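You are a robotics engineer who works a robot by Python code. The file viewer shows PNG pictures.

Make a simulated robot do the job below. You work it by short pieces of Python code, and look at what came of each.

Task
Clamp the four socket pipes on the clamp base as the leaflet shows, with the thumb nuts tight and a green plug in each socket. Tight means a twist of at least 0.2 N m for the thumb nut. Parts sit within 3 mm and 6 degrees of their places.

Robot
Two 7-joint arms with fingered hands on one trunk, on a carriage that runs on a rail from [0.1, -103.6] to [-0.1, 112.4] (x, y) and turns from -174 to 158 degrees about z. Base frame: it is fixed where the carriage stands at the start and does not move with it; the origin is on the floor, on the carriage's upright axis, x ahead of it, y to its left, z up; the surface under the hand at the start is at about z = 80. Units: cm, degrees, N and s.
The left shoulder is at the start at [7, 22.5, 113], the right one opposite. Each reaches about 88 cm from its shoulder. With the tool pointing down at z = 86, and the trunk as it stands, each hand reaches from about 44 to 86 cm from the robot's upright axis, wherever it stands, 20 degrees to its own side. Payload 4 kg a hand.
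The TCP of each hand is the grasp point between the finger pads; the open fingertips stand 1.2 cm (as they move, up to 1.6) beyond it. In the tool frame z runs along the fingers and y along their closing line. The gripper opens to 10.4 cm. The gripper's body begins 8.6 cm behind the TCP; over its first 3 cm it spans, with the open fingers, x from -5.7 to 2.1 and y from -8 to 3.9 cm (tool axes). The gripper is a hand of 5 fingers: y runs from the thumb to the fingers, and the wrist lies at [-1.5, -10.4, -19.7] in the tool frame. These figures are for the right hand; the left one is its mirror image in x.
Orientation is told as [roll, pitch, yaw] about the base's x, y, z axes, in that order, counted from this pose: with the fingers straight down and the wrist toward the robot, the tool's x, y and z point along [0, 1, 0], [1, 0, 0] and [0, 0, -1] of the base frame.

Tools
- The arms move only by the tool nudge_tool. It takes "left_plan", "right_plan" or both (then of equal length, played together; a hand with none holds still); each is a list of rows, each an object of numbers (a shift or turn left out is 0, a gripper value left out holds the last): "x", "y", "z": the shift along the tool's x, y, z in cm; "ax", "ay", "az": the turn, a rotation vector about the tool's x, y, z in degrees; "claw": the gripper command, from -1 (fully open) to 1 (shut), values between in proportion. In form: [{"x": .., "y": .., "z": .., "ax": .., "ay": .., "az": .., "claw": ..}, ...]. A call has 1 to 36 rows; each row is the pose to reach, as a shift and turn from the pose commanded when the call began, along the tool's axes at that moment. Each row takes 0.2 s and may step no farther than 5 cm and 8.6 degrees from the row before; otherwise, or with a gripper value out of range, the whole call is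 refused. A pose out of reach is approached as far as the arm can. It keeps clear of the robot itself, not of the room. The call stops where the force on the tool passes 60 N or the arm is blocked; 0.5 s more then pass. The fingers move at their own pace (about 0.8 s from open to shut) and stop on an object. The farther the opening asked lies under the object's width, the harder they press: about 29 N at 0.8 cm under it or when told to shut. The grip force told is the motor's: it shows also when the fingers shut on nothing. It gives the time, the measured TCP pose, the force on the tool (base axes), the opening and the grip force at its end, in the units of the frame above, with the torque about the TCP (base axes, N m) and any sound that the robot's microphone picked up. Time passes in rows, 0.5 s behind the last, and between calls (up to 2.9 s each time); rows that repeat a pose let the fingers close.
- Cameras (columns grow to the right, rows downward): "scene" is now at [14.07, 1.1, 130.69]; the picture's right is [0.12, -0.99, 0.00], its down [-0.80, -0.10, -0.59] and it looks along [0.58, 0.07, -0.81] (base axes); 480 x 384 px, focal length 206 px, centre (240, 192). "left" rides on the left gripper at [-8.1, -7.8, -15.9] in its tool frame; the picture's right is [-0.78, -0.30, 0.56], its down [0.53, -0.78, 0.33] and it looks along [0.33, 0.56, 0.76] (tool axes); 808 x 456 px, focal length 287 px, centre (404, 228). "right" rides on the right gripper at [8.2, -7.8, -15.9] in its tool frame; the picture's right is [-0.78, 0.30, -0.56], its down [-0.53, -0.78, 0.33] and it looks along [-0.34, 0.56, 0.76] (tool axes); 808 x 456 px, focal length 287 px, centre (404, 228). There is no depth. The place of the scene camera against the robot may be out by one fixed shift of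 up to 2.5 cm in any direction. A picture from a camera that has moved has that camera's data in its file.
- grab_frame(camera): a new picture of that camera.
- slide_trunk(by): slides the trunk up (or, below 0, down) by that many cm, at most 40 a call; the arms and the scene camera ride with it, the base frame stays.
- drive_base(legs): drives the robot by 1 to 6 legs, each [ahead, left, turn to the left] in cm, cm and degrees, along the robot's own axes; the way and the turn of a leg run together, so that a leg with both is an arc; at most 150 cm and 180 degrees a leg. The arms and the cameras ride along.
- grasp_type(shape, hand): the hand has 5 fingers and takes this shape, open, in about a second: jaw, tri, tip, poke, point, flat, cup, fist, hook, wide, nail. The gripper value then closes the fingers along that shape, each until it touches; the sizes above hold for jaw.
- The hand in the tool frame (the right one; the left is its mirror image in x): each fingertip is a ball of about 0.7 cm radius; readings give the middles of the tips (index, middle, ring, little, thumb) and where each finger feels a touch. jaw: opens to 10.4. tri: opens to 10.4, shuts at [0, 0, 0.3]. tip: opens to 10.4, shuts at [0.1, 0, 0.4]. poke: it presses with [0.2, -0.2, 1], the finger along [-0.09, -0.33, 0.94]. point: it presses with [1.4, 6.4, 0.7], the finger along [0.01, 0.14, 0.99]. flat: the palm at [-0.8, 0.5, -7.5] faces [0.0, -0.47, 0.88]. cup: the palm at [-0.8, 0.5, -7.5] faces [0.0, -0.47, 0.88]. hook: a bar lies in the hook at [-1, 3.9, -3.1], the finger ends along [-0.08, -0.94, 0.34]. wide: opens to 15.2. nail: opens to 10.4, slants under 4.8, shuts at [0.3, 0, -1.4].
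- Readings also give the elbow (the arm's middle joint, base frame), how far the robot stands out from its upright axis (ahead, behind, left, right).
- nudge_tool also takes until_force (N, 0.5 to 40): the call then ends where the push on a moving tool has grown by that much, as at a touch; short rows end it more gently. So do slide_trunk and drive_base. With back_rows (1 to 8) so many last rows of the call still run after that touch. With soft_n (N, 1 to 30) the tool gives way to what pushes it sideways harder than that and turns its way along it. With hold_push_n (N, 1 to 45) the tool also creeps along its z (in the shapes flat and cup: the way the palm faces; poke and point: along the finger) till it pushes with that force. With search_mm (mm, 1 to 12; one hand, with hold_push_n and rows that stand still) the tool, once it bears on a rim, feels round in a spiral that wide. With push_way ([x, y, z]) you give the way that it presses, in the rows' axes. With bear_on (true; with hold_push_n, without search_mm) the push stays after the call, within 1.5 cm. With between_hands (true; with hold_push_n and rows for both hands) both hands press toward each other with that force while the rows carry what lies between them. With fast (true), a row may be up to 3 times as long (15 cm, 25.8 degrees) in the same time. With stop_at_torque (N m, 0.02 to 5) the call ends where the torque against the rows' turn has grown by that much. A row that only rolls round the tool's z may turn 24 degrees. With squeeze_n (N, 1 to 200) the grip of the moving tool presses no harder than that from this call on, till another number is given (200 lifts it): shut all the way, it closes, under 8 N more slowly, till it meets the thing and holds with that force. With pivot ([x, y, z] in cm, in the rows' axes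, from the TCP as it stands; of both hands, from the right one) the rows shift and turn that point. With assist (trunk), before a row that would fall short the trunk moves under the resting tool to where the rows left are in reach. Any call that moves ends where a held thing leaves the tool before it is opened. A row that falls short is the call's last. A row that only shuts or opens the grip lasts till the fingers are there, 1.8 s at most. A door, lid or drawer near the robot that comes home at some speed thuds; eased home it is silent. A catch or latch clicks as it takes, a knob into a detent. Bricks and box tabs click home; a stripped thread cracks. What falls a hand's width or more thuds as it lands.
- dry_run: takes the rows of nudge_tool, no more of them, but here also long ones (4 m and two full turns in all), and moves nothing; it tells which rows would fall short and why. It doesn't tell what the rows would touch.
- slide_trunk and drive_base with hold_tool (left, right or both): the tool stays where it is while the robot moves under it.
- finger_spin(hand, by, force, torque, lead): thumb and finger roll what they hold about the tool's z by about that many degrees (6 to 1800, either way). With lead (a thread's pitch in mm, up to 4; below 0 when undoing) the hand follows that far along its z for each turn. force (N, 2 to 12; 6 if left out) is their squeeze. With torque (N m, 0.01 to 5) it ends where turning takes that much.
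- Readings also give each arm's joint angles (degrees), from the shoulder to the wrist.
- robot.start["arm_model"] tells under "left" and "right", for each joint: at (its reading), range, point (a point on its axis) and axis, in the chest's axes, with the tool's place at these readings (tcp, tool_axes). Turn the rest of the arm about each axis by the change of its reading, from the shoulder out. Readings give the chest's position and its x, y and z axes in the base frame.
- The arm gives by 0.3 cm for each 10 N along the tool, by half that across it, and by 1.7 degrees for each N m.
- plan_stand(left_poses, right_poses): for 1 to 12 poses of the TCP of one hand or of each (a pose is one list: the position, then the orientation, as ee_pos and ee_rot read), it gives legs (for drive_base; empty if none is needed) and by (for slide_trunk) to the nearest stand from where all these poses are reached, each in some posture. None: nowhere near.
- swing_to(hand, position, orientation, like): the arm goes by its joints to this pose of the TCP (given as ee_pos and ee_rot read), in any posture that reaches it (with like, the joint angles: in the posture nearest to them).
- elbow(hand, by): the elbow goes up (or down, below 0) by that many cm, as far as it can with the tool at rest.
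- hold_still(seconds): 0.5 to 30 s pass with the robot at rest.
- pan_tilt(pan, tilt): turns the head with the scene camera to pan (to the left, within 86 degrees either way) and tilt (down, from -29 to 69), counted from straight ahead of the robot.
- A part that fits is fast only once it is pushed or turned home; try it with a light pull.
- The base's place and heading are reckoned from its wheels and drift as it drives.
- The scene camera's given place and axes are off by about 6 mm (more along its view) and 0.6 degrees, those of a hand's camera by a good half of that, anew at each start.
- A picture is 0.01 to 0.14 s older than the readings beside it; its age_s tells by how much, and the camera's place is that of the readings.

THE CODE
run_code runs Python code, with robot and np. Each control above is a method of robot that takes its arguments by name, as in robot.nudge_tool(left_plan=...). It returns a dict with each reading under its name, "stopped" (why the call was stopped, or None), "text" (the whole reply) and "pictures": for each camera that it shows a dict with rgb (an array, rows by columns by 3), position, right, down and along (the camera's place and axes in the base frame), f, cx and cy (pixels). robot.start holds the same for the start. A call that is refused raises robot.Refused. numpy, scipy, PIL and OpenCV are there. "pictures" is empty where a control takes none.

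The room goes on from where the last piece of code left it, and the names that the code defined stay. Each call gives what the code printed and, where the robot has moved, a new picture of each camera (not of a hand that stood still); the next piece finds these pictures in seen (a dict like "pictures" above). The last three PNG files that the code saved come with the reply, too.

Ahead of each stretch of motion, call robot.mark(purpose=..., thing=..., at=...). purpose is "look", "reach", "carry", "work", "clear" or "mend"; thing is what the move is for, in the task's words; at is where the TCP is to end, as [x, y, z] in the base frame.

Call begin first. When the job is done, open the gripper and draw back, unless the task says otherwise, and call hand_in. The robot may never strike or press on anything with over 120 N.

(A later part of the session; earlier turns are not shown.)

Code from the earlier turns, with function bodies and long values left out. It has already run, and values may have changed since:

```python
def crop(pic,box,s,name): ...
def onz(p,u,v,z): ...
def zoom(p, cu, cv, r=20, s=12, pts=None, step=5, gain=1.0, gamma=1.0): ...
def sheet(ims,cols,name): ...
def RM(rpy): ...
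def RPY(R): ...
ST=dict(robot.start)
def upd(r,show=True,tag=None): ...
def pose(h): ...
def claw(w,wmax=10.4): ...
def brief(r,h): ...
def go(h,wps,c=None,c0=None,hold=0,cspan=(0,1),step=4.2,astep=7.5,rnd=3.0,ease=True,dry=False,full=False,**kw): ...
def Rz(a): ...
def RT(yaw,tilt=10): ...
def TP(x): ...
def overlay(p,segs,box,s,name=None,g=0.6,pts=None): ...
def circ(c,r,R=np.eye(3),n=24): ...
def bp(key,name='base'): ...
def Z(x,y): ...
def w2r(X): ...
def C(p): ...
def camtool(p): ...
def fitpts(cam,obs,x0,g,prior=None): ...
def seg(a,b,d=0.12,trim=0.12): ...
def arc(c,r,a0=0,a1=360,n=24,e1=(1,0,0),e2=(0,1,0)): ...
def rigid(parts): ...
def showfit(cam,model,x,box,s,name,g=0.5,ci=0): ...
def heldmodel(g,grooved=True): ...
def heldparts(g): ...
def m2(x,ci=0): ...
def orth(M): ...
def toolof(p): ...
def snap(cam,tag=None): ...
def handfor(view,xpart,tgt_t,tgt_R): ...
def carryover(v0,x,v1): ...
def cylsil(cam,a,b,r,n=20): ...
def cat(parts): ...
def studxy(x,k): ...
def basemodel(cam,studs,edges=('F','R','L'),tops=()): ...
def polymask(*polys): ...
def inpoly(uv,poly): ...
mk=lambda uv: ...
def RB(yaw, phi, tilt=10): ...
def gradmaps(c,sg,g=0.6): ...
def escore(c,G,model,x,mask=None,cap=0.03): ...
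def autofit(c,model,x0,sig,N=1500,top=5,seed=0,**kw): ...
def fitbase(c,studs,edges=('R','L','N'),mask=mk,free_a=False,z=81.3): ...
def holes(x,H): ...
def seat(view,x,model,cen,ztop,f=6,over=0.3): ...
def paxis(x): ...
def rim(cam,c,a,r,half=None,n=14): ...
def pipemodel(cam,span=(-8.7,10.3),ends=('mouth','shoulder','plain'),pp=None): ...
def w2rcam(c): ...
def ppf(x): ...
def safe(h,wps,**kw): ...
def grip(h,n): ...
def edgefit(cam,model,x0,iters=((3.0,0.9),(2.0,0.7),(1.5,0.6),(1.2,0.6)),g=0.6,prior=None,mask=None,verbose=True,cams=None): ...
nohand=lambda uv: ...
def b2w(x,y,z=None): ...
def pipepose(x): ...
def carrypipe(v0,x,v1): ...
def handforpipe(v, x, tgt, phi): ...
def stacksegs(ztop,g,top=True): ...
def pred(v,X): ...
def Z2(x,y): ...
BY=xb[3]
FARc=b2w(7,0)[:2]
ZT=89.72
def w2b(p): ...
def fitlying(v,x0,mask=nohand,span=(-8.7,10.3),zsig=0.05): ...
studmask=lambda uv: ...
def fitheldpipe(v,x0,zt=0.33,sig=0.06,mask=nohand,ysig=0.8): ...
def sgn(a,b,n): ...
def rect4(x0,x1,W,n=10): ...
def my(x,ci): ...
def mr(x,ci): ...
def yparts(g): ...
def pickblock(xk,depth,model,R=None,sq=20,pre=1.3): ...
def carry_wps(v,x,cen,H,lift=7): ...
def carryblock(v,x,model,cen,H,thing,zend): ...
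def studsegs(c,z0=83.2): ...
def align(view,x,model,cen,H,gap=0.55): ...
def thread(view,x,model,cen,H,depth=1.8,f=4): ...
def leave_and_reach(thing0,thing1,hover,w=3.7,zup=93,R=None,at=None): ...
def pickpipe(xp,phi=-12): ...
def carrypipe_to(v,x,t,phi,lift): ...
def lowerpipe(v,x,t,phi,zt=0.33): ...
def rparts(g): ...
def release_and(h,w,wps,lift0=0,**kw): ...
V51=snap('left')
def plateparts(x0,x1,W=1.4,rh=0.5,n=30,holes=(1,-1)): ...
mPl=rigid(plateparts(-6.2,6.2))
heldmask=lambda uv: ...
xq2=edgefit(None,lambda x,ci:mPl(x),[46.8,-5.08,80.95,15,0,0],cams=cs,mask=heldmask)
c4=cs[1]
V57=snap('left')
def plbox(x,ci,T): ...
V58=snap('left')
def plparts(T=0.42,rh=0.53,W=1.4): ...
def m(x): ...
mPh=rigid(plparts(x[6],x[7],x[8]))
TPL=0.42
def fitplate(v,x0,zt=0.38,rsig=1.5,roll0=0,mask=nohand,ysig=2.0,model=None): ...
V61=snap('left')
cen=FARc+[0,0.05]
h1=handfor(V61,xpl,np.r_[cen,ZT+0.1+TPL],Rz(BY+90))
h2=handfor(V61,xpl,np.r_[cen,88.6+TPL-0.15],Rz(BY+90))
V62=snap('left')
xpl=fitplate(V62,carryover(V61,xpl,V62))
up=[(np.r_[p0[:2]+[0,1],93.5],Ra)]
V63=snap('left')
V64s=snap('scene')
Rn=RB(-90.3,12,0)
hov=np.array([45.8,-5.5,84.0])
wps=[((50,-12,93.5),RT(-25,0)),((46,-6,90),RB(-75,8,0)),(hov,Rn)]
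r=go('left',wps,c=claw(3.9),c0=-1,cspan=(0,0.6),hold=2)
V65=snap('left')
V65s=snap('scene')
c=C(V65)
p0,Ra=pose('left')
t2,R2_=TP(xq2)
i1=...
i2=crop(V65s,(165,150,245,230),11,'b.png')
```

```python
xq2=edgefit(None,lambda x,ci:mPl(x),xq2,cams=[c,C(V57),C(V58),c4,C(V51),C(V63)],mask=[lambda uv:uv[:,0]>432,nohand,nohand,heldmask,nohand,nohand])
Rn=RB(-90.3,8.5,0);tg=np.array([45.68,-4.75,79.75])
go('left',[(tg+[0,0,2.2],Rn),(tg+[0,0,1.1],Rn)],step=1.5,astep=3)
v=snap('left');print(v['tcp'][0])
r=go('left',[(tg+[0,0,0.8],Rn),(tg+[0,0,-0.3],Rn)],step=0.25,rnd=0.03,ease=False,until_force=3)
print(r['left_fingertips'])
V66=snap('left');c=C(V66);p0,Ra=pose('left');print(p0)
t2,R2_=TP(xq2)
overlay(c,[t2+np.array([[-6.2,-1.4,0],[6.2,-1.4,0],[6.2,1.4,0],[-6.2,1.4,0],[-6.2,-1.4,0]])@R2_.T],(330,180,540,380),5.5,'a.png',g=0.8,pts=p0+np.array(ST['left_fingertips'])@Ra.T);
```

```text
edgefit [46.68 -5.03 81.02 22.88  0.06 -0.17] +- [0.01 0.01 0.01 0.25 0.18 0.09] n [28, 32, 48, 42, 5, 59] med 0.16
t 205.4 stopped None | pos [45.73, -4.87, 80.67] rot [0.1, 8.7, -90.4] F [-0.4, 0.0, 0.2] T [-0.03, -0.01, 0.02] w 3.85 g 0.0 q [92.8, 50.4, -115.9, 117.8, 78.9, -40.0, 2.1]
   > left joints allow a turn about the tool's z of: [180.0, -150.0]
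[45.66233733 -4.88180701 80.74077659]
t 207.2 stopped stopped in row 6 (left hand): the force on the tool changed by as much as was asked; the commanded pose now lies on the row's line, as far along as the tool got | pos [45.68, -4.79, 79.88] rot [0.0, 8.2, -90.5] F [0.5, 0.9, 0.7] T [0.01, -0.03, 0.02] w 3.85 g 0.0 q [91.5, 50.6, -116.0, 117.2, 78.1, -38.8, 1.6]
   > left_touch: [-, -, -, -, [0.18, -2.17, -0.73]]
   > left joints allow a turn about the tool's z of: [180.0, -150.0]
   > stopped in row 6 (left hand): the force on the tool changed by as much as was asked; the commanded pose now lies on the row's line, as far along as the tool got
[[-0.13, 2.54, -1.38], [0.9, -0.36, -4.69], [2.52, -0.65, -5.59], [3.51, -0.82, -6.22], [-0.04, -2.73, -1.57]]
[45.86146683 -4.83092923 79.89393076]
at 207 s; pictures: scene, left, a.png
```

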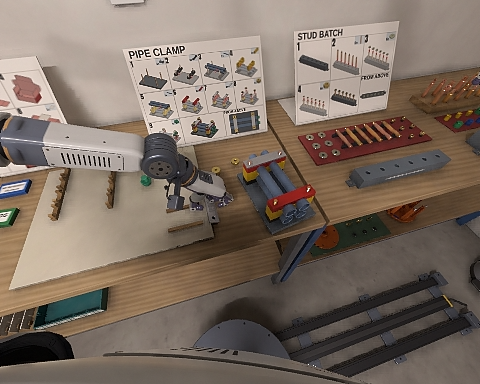

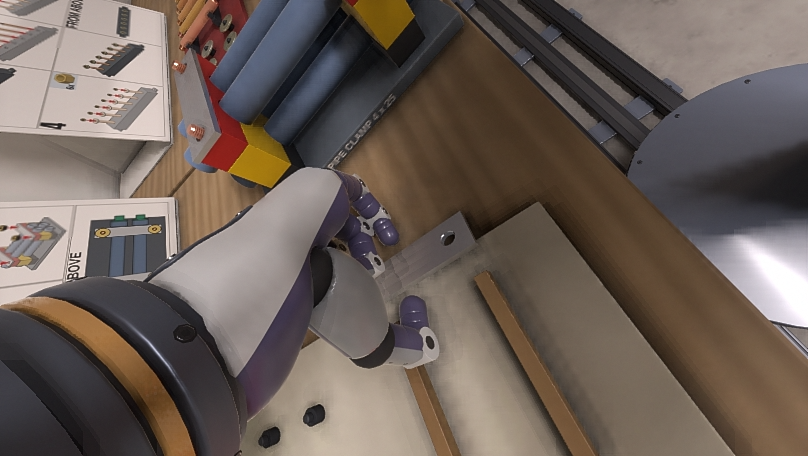

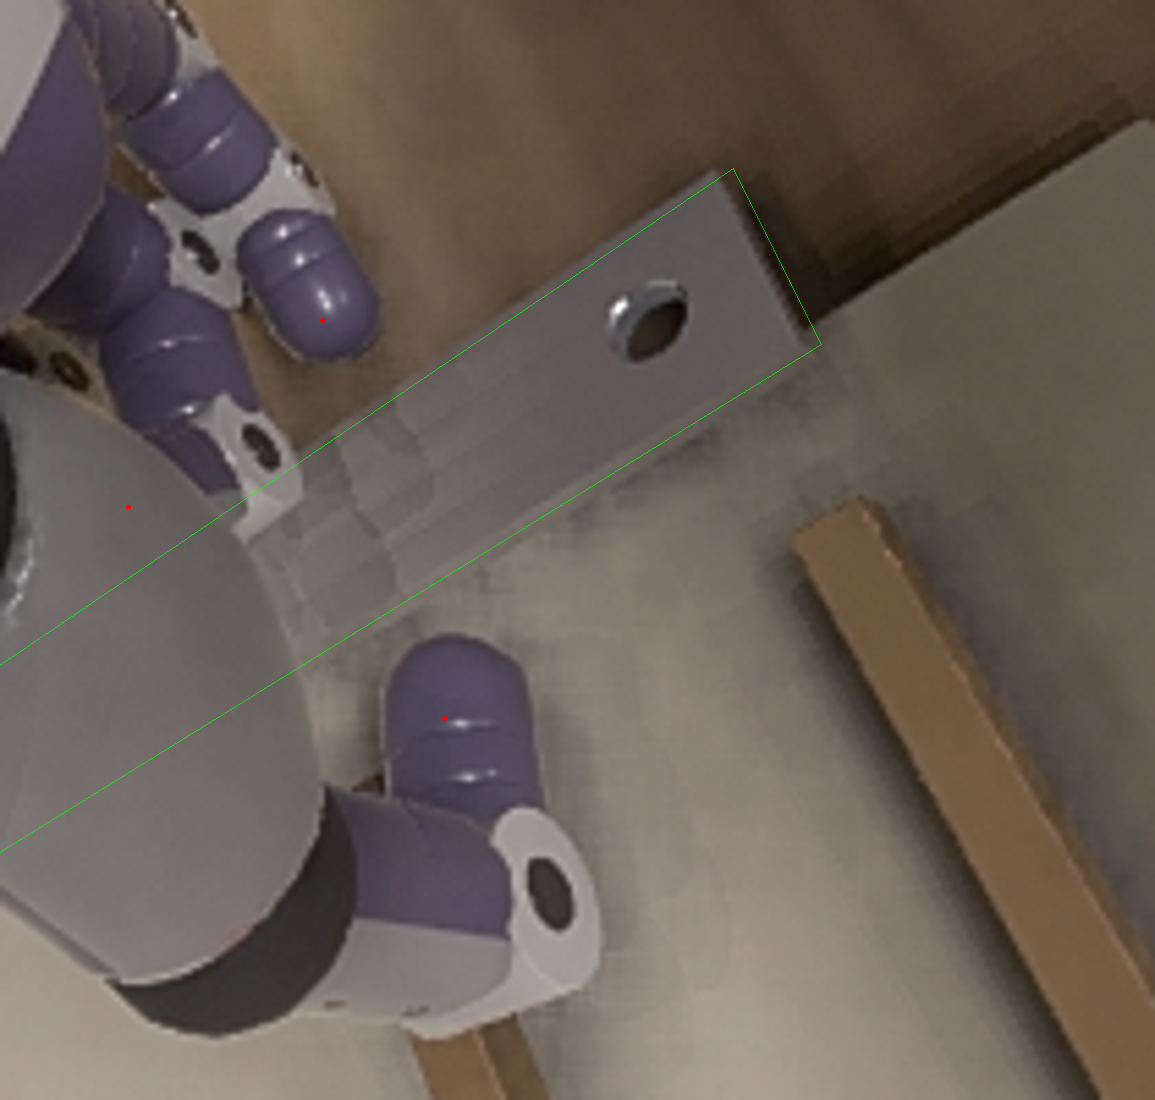

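```python
import inspect
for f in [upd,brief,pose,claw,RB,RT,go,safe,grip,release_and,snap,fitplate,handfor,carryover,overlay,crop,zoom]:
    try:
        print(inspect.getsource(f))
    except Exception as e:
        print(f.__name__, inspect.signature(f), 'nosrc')
vL=snap('left')
vS=robot.grab_frame(camera='scene')
print(type(vS), vS.keys() if hasattr(vS,'keys') else '')
from PIL import Image
Image.fromarray(vL['rgb']).resize((1616,912),Image.LANCZOS).save('a.png')
print(ST)
```

```text
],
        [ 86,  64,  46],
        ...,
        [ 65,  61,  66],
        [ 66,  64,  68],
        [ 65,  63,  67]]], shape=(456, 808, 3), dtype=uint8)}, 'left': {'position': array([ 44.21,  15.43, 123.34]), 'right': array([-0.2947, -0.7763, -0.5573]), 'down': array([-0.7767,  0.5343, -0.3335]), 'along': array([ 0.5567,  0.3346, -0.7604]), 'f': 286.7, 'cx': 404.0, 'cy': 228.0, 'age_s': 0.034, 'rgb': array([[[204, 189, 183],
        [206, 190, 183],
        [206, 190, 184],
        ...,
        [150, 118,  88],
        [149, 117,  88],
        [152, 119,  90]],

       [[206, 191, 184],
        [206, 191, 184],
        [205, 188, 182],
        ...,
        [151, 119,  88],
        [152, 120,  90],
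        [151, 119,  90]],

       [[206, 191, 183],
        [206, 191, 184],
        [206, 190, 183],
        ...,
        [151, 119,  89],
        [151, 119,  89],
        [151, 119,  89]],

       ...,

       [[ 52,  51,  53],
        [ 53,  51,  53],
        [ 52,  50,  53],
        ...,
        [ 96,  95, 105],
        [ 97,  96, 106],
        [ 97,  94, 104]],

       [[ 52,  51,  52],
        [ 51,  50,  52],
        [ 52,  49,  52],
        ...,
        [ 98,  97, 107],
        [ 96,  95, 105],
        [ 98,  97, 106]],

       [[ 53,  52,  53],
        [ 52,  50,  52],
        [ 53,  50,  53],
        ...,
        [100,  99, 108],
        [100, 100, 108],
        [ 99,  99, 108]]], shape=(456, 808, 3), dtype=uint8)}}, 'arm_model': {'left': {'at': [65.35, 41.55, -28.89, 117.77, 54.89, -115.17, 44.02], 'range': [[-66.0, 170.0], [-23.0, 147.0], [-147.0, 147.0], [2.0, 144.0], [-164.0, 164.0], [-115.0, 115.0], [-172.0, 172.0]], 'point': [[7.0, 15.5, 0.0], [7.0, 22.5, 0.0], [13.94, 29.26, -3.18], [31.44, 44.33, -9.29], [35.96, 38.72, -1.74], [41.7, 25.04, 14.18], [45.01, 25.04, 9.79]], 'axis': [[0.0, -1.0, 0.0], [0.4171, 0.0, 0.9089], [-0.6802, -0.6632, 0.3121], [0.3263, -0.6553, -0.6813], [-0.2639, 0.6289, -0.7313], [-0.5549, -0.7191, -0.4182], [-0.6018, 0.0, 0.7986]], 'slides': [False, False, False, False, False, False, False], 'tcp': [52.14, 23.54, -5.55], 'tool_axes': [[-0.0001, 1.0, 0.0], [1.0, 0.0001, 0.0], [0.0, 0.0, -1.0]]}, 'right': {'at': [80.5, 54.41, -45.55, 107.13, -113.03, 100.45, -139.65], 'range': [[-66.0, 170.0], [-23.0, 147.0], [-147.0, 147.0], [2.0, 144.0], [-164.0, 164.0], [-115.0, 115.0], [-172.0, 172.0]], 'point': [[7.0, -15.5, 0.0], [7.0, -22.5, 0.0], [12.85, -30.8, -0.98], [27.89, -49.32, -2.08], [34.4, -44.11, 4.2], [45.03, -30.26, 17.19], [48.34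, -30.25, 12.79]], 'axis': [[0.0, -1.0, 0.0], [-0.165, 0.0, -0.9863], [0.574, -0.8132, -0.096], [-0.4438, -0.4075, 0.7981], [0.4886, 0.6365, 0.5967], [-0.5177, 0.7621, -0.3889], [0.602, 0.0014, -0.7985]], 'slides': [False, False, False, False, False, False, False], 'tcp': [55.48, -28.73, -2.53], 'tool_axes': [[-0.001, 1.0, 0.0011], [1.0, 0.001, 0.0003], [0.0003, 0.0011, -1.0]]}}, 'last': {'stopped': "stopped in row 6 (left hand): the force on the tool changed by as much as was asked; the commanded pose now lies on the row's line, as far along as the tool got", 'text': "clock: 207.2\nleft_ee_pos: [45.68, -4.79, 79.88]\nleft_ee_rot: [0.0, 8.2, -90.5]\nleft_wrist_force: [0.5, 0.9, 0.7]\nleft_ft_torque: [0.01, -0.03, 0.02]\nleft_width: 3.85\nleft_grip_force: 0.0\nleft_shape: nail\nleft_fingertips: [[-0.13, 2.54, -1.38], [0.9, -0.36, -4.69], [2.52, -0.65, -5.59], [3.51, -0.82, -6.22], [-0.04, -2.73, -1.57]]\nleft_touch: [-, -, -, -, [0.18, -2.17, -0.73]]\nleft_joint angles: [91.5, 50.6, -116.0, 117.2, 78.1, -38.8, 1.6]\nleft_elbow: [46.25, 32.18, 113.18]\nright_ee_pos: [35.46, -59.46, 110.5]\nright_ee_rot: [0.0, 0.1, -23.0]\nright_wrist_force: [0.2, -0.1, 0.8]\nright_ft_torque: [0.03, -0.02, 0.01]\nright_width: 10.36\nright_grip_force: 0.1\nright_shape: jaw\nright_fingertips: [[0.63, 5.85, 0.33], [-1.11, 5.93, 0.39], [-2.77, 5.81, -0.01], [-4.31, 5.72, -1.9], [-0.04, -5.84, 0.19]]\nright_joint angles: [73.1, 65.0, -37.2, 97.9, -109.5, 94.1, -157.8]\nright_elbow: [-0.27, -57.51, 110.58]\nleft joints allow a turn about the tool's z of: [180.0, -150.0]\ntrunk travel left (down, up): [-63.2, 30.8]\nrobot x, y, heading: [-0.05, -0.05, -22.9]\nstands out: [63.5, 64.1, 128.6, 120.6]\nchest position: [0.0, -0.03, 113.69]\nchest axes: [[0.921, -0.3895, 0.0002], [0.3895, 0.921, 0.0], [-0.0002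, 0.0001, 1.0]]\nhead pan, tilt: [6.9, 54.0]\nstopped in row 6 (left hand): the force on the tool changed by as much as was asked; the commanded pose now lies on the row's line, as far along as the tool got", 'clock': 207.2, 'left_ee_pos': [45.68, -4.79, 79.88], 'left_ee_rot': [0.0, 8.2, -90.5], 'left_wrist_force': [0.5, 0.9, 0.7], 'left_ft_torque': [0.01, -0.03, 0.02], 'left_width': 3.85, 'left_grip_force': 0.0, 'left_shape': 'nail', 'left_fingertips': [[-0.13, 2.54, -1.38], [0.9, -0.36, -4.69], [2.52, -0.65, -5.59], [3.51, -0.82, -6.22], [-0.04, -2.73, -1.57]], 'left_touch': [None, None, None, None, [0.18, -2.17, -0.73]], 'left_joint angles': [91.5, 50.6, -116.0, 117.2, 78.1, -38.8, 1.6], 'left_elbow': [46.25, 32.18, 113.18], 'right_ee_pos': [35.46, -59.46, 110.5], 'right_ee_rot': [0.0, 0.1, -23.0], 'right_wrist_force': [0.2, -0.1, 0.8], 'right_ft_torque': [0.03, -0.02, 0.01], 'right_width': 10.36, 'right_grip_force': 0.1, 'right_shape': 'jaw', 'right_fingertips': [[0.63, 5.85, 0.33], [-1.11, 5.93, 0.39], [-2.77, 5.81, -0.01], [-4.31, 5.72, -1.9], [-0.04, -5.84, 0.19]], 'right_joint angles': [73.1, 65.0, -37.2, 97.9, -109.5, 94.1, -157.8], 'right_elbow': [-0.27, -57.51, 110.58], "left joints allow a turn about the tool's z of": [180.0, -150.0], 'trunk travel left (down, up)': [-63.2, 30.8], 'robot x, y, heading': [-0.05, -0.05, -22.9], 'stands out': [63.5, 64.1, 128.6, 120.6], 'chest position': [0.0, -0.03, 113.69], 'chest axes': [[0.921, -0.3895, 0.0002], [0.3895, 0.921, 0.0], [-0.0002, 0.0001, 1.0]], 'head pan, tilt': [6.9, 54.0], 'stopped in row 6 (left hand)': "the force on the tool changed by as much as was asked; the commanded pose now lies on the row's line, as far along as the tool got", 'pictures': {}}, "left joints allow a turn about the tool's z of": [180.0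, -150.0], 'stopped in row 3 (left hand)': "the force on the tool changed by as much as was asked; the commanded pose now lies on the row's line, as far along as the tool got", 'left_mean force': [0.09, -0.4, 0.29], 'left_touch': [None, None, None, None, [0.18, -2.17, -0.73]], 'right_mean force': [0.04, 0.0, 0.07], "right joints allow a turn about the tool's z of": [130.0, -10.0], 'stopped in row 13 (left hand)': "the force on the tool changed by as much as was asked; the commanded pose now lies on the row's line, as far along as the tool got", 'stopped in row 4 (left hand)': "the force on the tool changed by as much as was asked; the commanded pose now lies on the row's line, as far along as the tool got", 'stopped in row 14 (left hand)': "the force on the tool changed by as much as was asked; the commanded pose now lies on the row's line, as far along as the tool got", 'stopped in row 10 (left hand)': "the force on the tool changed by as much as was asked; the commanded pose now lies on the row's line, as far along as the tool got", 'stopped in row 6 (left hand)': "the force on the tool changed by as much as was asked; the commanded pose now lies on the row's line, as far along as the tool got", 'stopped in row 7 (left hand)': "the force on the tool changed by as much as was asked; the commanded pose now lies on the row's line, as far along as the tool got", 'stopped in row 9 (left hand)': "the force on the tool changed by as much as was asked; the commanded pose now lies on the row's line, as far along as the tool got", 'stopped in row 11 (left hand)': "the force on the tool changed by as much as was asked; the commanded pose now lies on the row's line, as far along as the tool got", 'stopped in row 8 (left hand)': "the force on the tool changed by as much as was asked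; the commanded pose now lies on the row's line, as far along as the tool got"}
at 207 s; pictures: a.png
```

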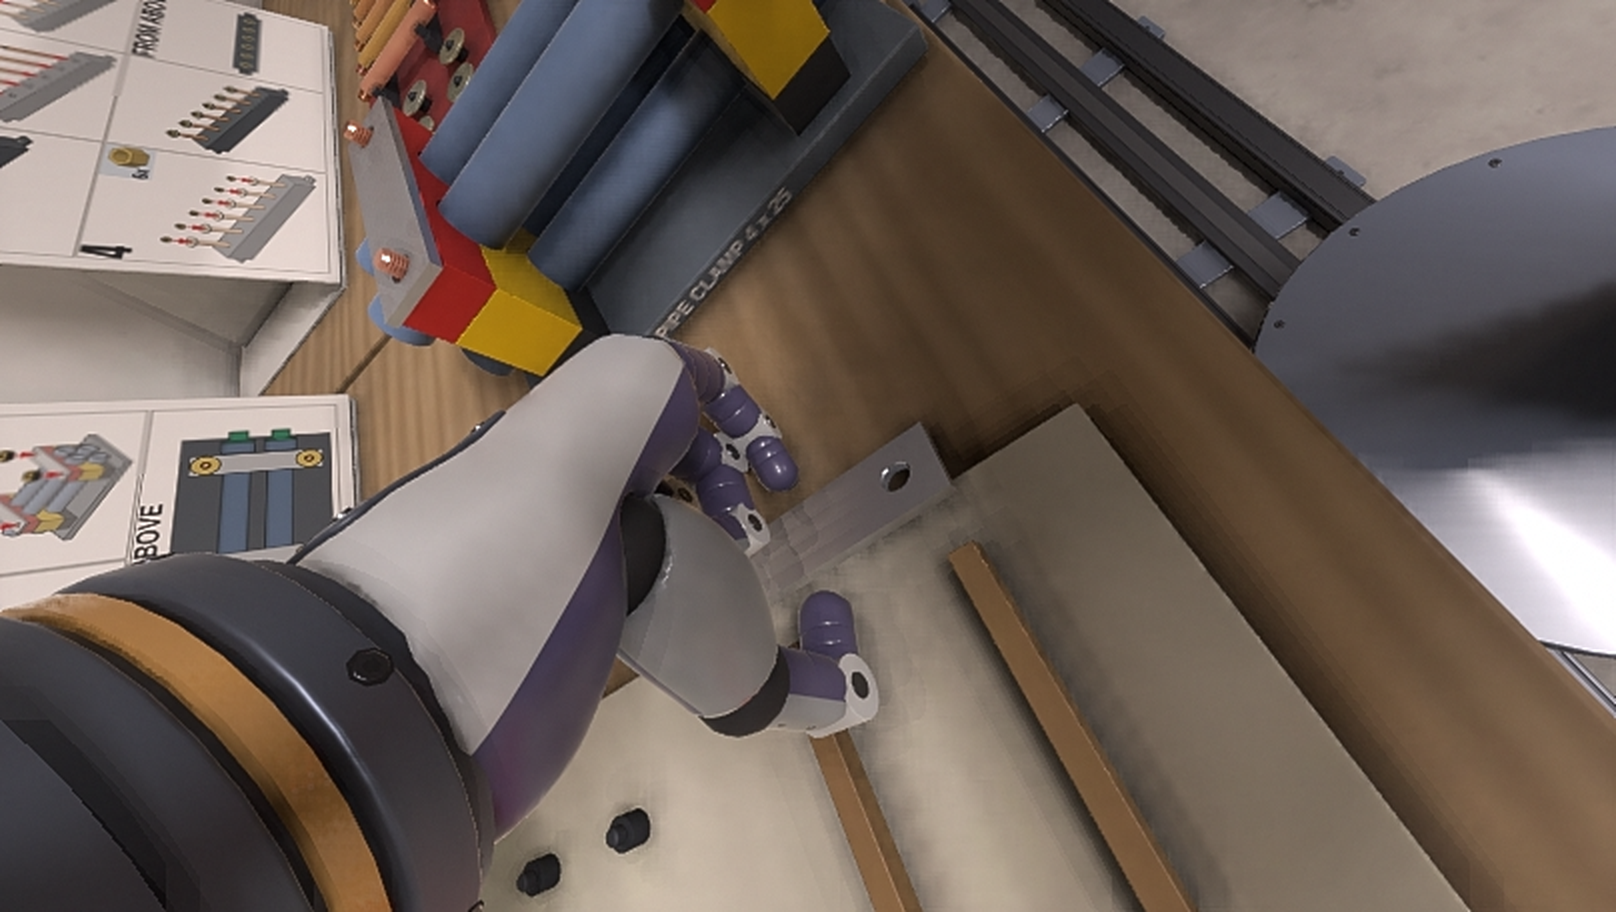

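```python
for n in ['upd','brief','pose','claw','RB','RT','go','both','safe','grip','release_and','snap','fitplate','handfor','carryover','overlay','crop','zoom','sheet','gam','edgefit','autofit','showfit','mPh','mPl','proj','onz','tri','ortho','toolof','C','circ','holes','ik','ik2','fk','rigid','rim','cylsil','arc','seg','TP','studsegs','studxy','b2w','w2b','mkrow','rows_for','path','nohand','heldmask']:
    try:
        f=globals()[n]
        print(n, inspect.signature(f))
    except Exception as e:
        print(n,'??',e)
print({k:(v if not isinstance(v,dict) else '...') for k,v in ST.items() if k not in ('pictures','last','arm_model','text')}.keys())
print(pose('left'))
print(claw(3.85),claw(0),claw(10.4))
```

```text
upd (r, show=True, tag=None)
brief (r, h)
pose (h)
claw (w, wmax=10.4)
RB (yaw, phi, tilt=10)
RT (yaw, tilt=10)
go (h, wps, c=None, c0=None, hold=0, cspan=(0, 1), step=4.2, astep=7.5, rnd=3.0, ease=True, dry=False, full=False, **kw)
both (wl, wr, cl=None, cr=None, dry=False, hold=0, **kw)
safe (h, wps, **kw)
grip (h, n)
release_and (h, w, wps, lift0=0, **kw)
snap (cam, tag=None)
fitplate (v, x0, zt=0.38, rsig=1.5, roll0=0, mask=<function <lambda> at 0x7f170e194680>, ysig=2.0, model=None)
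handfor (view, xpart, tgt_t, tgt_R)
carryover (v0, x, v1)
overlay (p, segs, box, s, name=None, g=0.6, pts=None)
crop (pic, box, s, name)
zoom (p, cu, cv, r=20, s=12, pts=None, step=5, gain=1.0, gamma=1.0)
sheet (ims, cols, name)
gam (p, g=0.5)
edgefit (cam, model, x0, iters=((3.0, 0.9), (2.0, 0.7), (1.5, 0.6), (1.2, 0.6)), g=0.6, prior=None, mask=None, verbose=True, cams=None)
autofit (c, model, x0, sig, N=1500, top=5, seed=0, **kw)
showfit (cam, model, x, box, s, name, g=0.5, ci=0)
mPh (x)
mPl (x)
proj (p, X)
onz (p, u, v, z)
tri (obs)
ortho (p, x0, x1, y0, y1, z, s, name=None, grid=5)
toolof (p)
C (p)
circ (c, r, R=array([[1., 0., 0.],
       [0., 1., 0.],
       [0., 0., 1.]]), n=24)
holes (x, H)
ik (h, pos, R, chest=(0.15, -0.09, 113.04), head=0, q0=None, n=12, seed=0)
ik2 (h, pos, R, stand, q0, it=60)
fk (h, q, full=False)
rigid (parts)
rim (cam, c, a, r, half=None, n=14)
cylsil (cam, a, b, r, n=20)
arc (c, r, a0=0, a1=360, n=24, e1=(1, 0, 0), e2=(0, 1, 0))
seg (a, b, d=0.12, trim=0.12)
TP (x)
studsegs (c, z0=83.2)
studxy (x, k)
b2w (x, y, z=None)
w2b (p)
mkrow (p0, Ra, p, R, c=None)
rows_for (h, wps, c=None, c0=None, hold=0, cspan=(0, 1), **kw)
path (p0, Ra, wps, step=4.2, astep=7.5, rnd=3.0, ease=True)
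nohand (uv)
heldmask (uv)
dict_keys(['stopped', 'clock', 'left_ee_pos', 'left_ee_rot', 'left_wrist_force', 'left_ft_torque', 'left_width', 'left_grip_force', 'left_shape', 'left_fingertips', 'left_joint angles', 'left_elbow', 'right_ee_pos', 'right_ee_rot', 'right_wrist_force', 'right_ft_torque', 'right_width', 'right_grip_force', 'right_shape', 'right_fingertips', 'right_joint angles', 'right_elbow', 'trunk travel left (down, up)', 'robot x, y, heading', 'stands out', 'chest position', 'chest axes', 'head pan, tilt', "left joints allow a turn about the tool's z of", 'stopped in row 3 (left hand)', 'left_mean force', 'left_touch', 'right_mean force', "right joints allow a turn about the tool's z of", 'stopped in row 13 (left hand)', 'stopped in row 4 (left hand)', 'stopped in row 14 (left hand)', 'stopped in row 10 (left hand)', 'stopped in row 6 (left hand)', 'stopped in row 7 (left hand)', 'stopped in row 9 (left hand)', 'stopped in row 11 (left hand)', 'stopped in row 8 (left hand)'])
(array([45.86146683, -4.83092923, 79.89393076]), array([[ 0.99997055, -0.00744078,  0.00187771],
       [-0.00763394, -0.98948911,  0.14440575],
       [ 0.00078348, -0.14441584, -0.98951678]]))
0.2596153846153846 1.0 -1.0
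at 207 s; pictures: none, as the robot has not moved
```

```python
robot.mark(purpose='reach',thing='cover plate',at=[45.75,-4.8,79.85])
r=robot.nudge_tool(left_plan=[{'claw':1.0}]*3,hold_push_n=3,squeeze_n=5)
upd(r)
print(r['left_fingertips'],r['left_touch'],r['left_width'],r['left_grip_force'])
vL=snap('left')
im=Image.fromarray(vL['rgb']).crop((300,170,520,400)).resize((1100,1150),Image.LANCZOS); im.save('a.png')
```

```text
clock: 209.7
left_ee_pos: [45.67, -4.76, 80.03]
left_ee_rot: [0.0, 8.1, -90.4]
left_wrist_force: [0.0, 2.5, 5.8]
left_mean force: [0.12, 1.49, 4.92]
left_ft_torque: [-0.06, 0.03, 0.01]
left_width: 0.88
left_grip_force: 5.2
left_shape: nail
left_fingertips: [[-0.41, 0.74, -1.59], [0.9, -0.24, -5.71], [2.56, -0.52, -6.36], [3.71, -0.66, -6.9], [-0.33, -1.44, -1.51]]
left_touch: [[-0.86, 0.26, -0.85], -, -, -, [-0.31, -0.98, -0.95]]
left_joint angles: [91.6, 50.9, -115.9, 117.4, 78.3, -38.9, 1.4]
left_elbow: [46.19, 32.12, 113.36]
right_ee_pos: [35.41, -59.38, 110.59]
right_ee_rot: [0.0, 0.1, -23.0]
right_wrist_force: [0.2, -0.5, -0.8]
right_mean force: [-0.32, 0.14, -0.09]
right_ft_torque: [-0.01, 0.02, -0.01]
right_width: 10.34
right_grip_force: 0.0
right_shape: jaw
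right_fingertips: [[0.63, 5.85, 0.33], [-1.11, 5.93, 0.39], [-2.77, 5.81, -0.01], [-4.31, 5.72, -1.9], [-0.04, -5.84, 0.19]]
right_joint angles: [73.1, 65.0, -37.2, 97.9, -109.5, 94.1, -157.8]
right_elbow: [-0.12, -57.25, 110.82]
left joints allow a turn about the tool's z of: [180.0, -150.0]
trunk travel left (down, up): [-63.2, 30.8]
robot x, y, heading: [-0.05, -0.04, -22.9]
stands out: [63.5, 64.1, 128.6, 120.6]
chest position: [-0.03, 0.09, 113.74]
chest axes: [[0.921, -0.3894, 0.0005], [0.3894, 0.921, -0.0001], [-0.0004, 0.0003, 1.0]]
head pan, tilt: [6.9, 54.0]
[[-0.41, 0.74, -1.59], [0.9, -0.24, -5.71], [2.56, -0.52, -6.36], [3.71, -0.66, -6.9], [-0.33, -1.44, -1.51]] [[-0.86, 0.26, -0.85], None, None, None, [-0.31, -0.98, -0.95]] 0.88 5.2
at 210 s; pictures: scene, left, a.png
```

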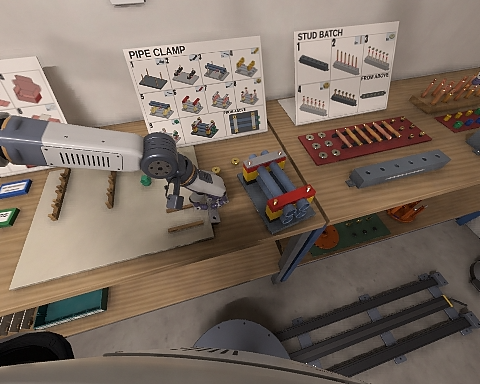

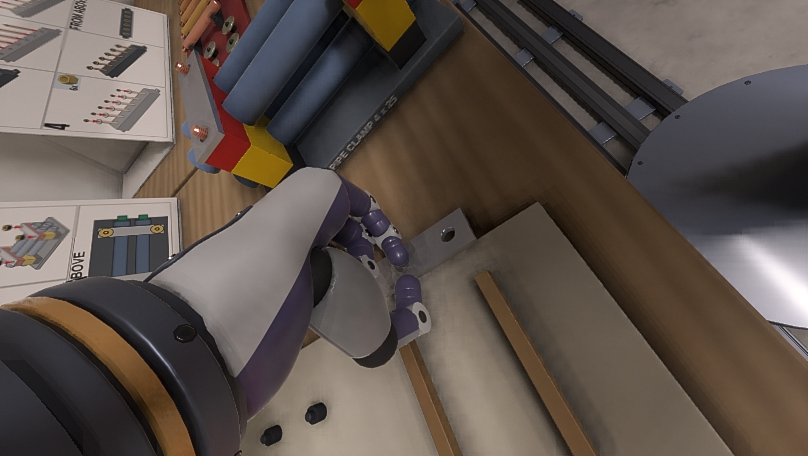

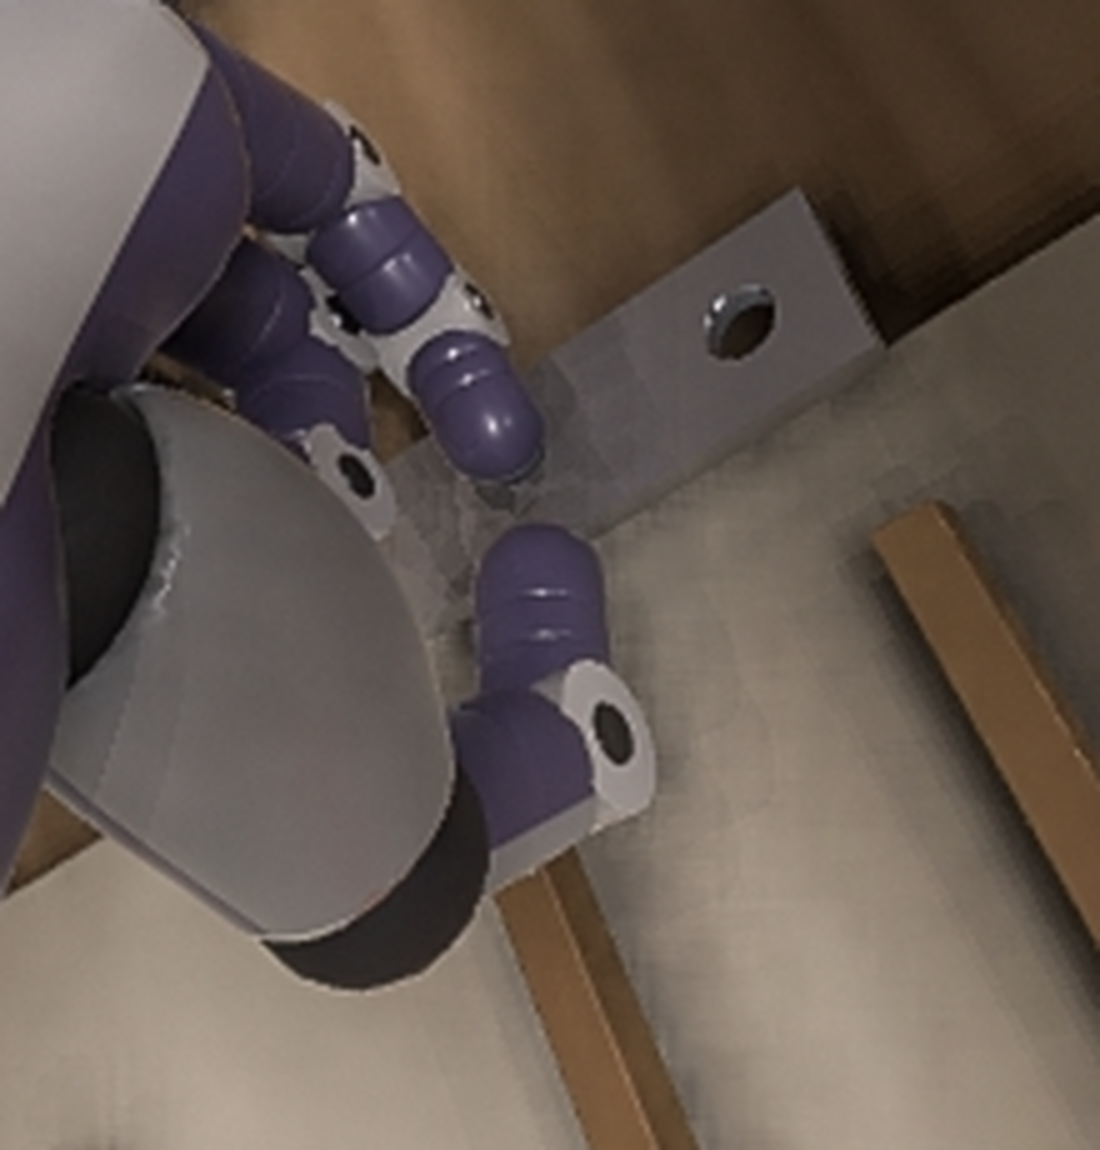

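```python
from scipy.spatial.transform import Rotation as Rot
p0,R0=pose('left'); p0=np.array(ST['left_ee_pos'])
piv=np.array([-0.5,0.4,-0.85])
P=p0+R0@piv; print(P)
def rowp(dw,R,R0):
    d=R0.T@np.array(dw,float); rv=np.degrees(Rot.from_matrix(R0.T@R).as_rotvec())
    return dict(x=d[0],y=d[1],z=d[2],ax=rv[0],ay=rv[1],az=rv[2])
rows=[]
ys=[0.2,0.45,0.7,0.95,1.25,1.6,2.0,2.4]
zs=[0,0.08,0.18,0.25,0.3,0.3,0.3,0.3]
ph=[9,10.5,12,13,14,14,14,14]
for y,z,f in zip(ys,zs,ph):
    rows.append(rowp([-0.25*y,-y,-z],RB(-90.4,f,0),R0))
rows=[{k:round(float(v),3) for k,v in r_.items()} for r_ in rows]
print(rows[-1])
robot.mark(purpose='mend',thing='cover plate',at=[44.4,-10.0,79.6])
r=robot.nudge_tool(left_plan=rows,hold_push_n=4,push_way=list(map(float,R0.T@np.array([0,0,-1.]))),pivot=list(map(float,piv)))
upd(r,False); 
print(r['stopped'],r['left_ee_pos'],r['left_ee_rot'],r['left_wrist_force'],r['left_fingertips'],r['left_touch'],r['left_width'])
vL=snap('left')
im=Image.fromarray(vL['rgb']).crop((300,150,540,400)).resize((1200,1250),Image.LANCZOS); im.save('a.png')
```

```text
[45.14974518 -5.24685579 80.9155529 ]
{'x': -0.583, 'y': 2.422, 'z': -0.038, 'ax': 11.012, 'ay': 23.488, 'az': 87.488}
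Traceback (most recent call last):
  File "code98", line 18, in <module>
    r=robot.nudge_tool(left_plan=rows,hold_push_n=4,push_way=list(map(float,R0.T@np.array([0,0,-1.]))),pivot=list(map(float,piv)))
Refused: row 1 steps farther than a row can; nothing moved
at 210 s; pictures: scene
```

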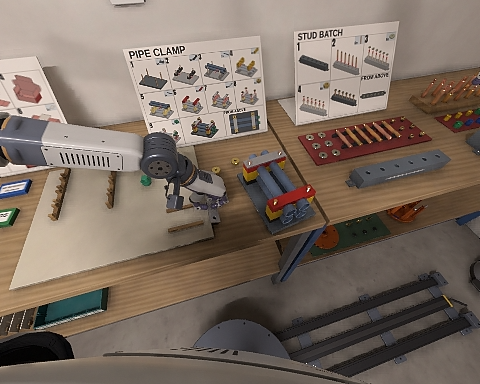

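```python
for a in [(-90.4,8.2,0),(0,8.2,0),(-0.4,8.2,0),(8.5,0,10)]:
    print(a,np.round(RPY(RB(*a)),2)); print(np.round(RB(*a),3))
print(np.round(RPY(RT(8.5,10)),2),np.round(RT(8.5,10),3))
print(np.round(RPY(R0),2)); print(np.round(RM([0,8.2,-90.4]),3))
import dis
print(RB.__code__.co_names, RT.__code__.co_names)
```

```text
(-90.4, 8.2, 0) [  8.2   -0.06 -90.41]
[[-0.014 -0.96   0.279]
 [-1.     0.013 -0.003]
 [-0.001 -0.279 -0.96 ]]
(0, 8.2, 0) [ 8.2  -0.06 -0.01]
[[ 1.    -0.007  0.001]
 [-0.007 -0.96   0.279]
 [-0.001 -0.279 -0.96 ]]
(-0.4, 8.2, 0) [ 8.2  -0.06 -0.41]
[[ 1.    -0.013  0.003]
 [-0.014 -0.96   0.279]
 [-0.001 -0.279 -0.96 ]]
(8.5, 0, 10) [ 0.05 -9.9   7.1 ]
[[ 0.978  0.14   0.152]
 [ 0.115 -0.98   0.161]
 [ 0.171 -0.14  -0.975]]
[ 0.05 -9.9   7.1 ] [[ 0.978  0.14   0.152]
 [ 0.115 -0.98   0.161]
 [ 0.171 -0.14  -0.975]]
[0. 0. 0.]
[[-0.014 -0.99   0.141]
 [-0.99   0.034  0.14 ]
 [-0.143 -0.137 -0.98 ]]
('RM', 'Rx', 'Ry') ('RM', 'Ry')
at 210 s; pictures: none, as the robot has not moved
```

```python
R0=np.array([[0,1,0],[1,0,0],[0,0,-1.]]).T
print(np.round(RPY(RB(-90.4,8.2,0)),2), np.round(RB(-90.4,8.2,0),3))
pa=np.array(ST['last']['left_ee_pos']); Ra=RM(ST['last']['left_ee_rot']); print(pa,np.round(Ra,3))
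assert np.allclose(Ra,RB(-90.4,8.2,0),atol=0.02)
rows=[]
for y,z,f in zip(ys,zs,ph):
    rows.append(rowp([-0.25*y,-y,-z],RB(-90.4,f,0),Ra))
rows=[{k:round(float(v),3) for k,v in r_.items()} for r_ in rows]
print(rows[-1])
assert abs(rows[-1]['az'])<1
robot.mark(purpose='mend',thing='cover plate',at=[44.4,-10.0,79.6])
r=robot.nudge_tool(left_plan=rows,hold_push_n=4,push_way=list(map(float,Ra.T@np.array([0,0,-1.]))),pivot=list(map(float,piv)))
upd(r,False); 
print(r['stopped'],r['left_ee_pos'],r['left_ee_rot'],r['left_wrist_force'],r['left_fingertips'],r['left_touch'],r['left_width'])
vL=snap('left')
im=Image.fromarray(vL['rgb']).crop((300,150,540,400)).resize((1200,1250),Image.LANCZOS); im.save('a.png')
```

```text
[  0.    8.2 -90.4] [[ 1.    -0.007  0.001]
 [-0.007 -0.99   0.143]
 [ 0.    -0.143 -0.99 ]]
[45.67 -4.76 80.03] [[ 1.    -0.007  0.001]
 [-0.007 -0.99   0.141]
 [ 0.    -0.141 -0.99 ]]
{'x': -0.583, 'y': 2.422, 'z': -0.042, 'ax': 5.9, 'ay': 0.0, 'az': 0.0}
stopped in row 4 (left hand): the held thing left the tool; the commanded pose is now the measured one [45.61, -5.11, 79.95] [-0.3, 10.8, -90.3] [-0.1, 0.0, 1.5] [[-0.36, 0.51, -1.3], [0.88, -0.45, -4.78], [2.49, -0.69, -5.59], [3.68, -0.78, -6.2], [-0.17, -0.73, -1.45]] [[-0.56, 0.45, -1.02], None, None, None, None] 0.0
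at 211 s; pictures: scene, left, a.png
```

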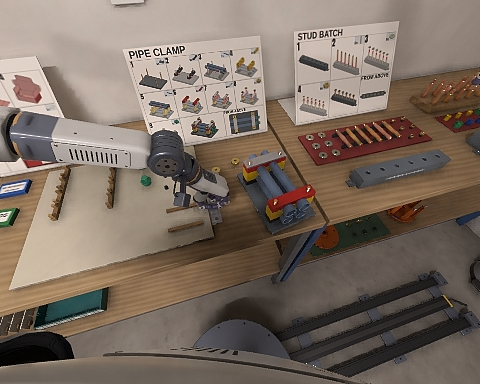

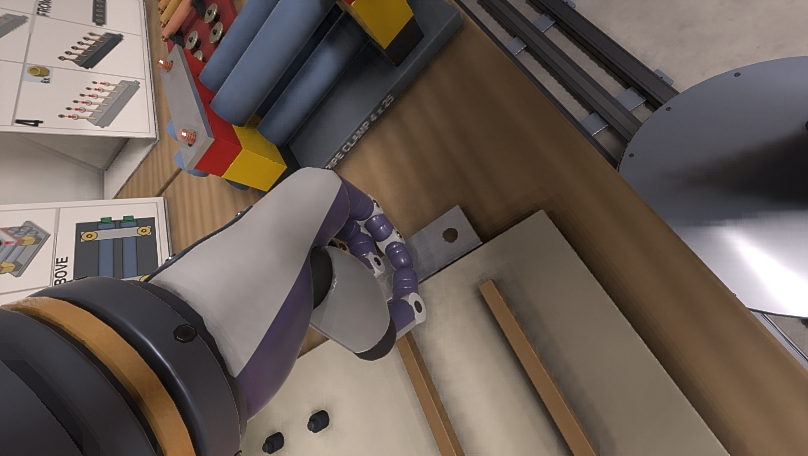

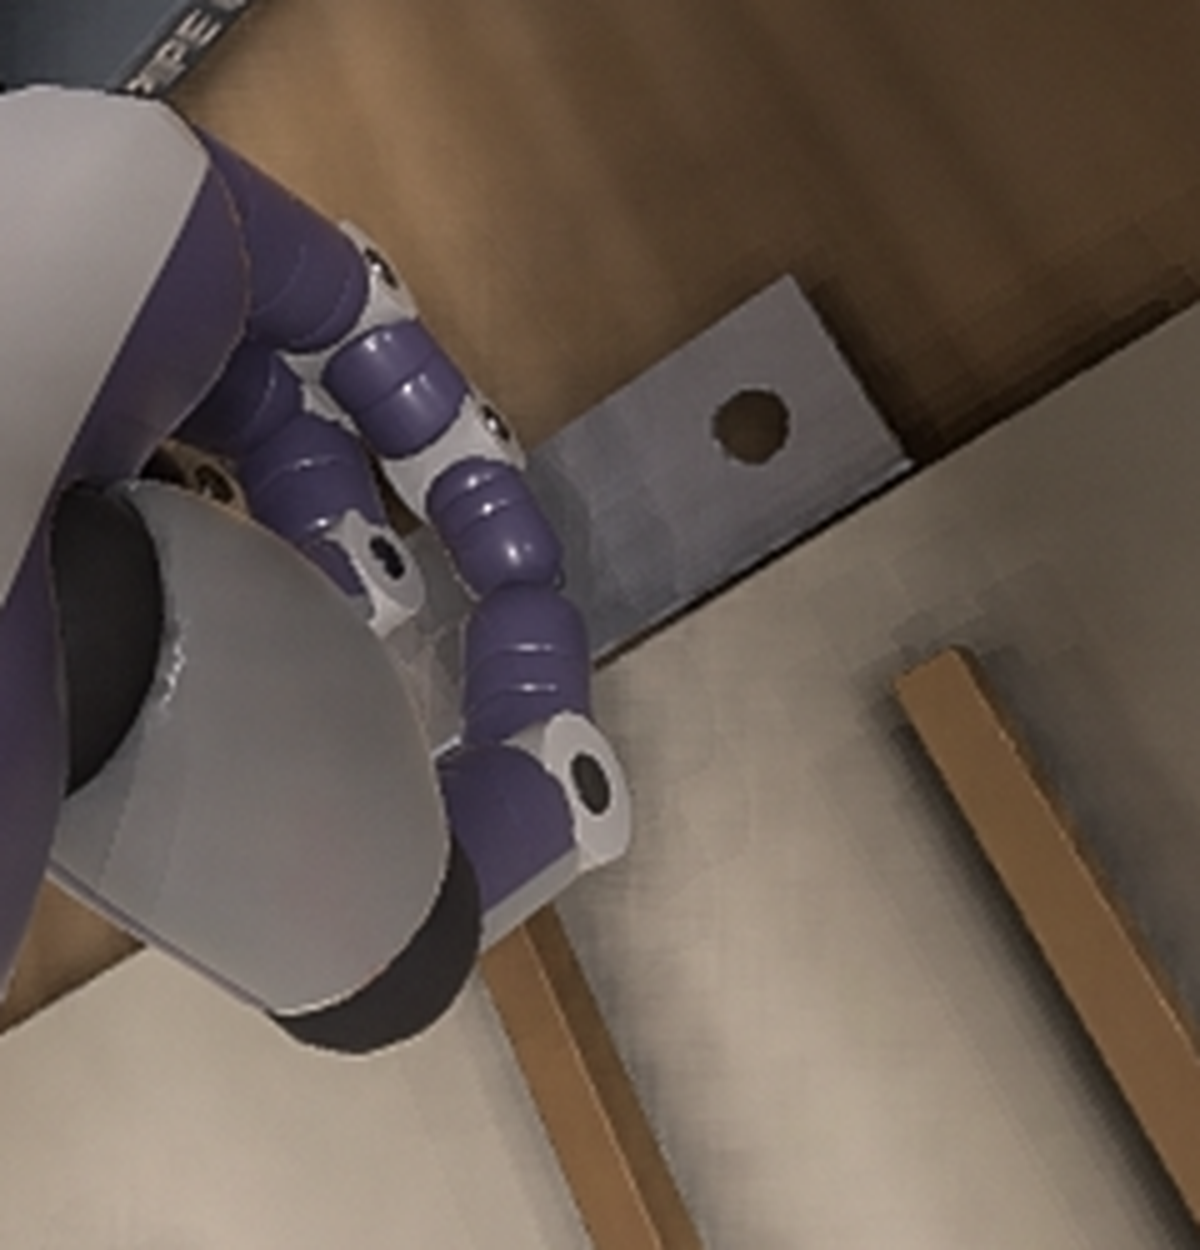

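```python
V67=vL
print(np.round(xq2,2))
c=C(V67)
for uv in [(300+790/5,150+276/5),(300+912/5,150+462/5),(300+751/5,150+426/5)]:
    print(np.round(onz(c,uv[0],uv[1],80.45),2))
pa=np.array(ST['last']['left_ee_pos']); Ra=RM(ST['last']['left_ee_rot'])
rows=[]
for y in [0.05,0.3,0.8,1.5,2.3,3.1,3.9,4.5,4.8]:
    rows.append(rowp([-0.3*y,-y,-0.05],Ra,Ra))
rows=[{k:round(float(v),3) for k,v in r_.items()} for r_ in rows]
r=robot.nudge_tool(left_plan=rows,hold_push_n=4,push_way=list(map(float,Ra.T@np.array([0,0,-1.]))))
upd(r,False); 
print(r['stopped'],r['left_ee_pos'],r['left_ee_rot'],r['left_wrist_force'],r['left_fingertips'],r['left_touch'],r['left_width'])
vL=snap('left'); V68=vL
im=Image.fromarray(vL['rgb']).crop((300,150,540,400)).resize((1200,1250),Image.LANCZOS); im.save('a.png')
```

```text
[46.68 -5.03 81.02 22.88  0.06 -0.17]
[40.4  -7.18 80.45]
[40.32 -4.36 80.45]
[41.78 -5.81 80.45]
Traceback (most recent call last):
  File "code101", line 14, in <module>
    print(r['stopped'],r['left_ee_pos'],r['left_ee_rot'],r['left_wrist_force'],r['left_fingertips'],r['left_touch'],r['left_width'])
                                                                                                    ~^^^^^^^^^^^^^^
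KeyError: 'left_touch'
at 213 s; pictures: scene, left
```

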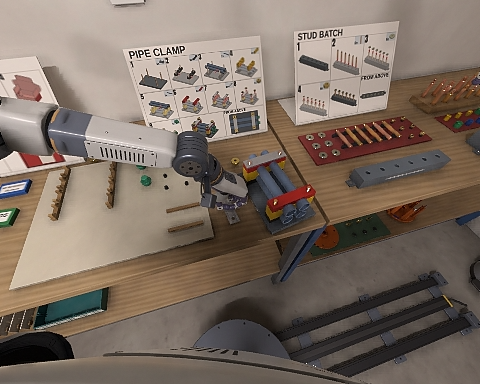

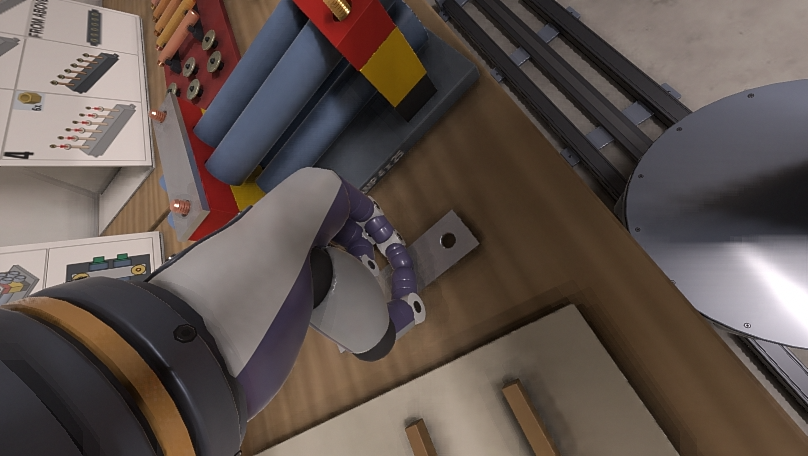

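```python
print(r['text'][:900])
vL=snap('left'); V68=vL
c=C(V68)
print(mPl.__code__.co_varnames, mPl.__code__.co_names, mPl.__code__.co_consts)
im=Image.fromarray(vL['rgb']).crop((320,190,500,370)).resize((1260,1260),Image.LANCZOS); im.save('a.png')
for uv in [(452,209),(479,243),(447.5,240),(339,350)]:
    print(np.round(onz(c,uv[0],uv[1],80.45),2))
```

```text
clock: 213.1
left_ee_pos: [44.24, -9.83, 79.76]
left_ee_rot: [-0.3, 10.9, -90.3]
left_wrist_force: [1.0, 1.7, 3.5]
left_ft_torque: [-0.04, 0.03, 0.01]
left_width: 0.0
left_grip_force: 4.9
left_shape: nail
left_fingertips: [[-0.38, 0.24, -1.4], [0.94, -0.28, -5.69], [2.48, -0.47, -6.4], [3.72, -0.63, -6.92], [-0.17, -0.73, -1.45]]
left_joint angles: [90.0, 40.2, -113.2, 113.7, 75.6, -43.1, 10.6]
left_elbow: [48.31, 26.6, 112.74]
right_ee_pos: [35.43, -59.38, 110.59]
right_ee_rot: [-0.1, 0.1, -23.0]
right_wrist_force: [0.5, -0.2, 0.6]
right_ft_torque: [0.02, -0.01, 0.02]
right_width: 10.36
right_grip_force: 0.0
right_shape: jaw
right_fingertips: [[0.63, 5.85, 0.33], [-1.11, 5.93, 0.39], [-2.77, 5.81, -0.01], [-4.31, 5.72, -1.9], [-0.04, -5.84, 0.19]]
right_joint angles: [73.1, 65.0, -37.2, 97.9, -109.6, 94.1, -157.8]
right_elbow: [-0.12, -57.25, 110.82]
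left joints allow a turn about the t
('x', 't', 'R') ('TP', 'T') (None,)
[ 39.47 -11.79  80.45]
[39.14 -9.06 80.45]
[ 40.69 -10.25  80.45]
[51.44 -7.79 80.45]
at 213 s; pictures: a.png
```

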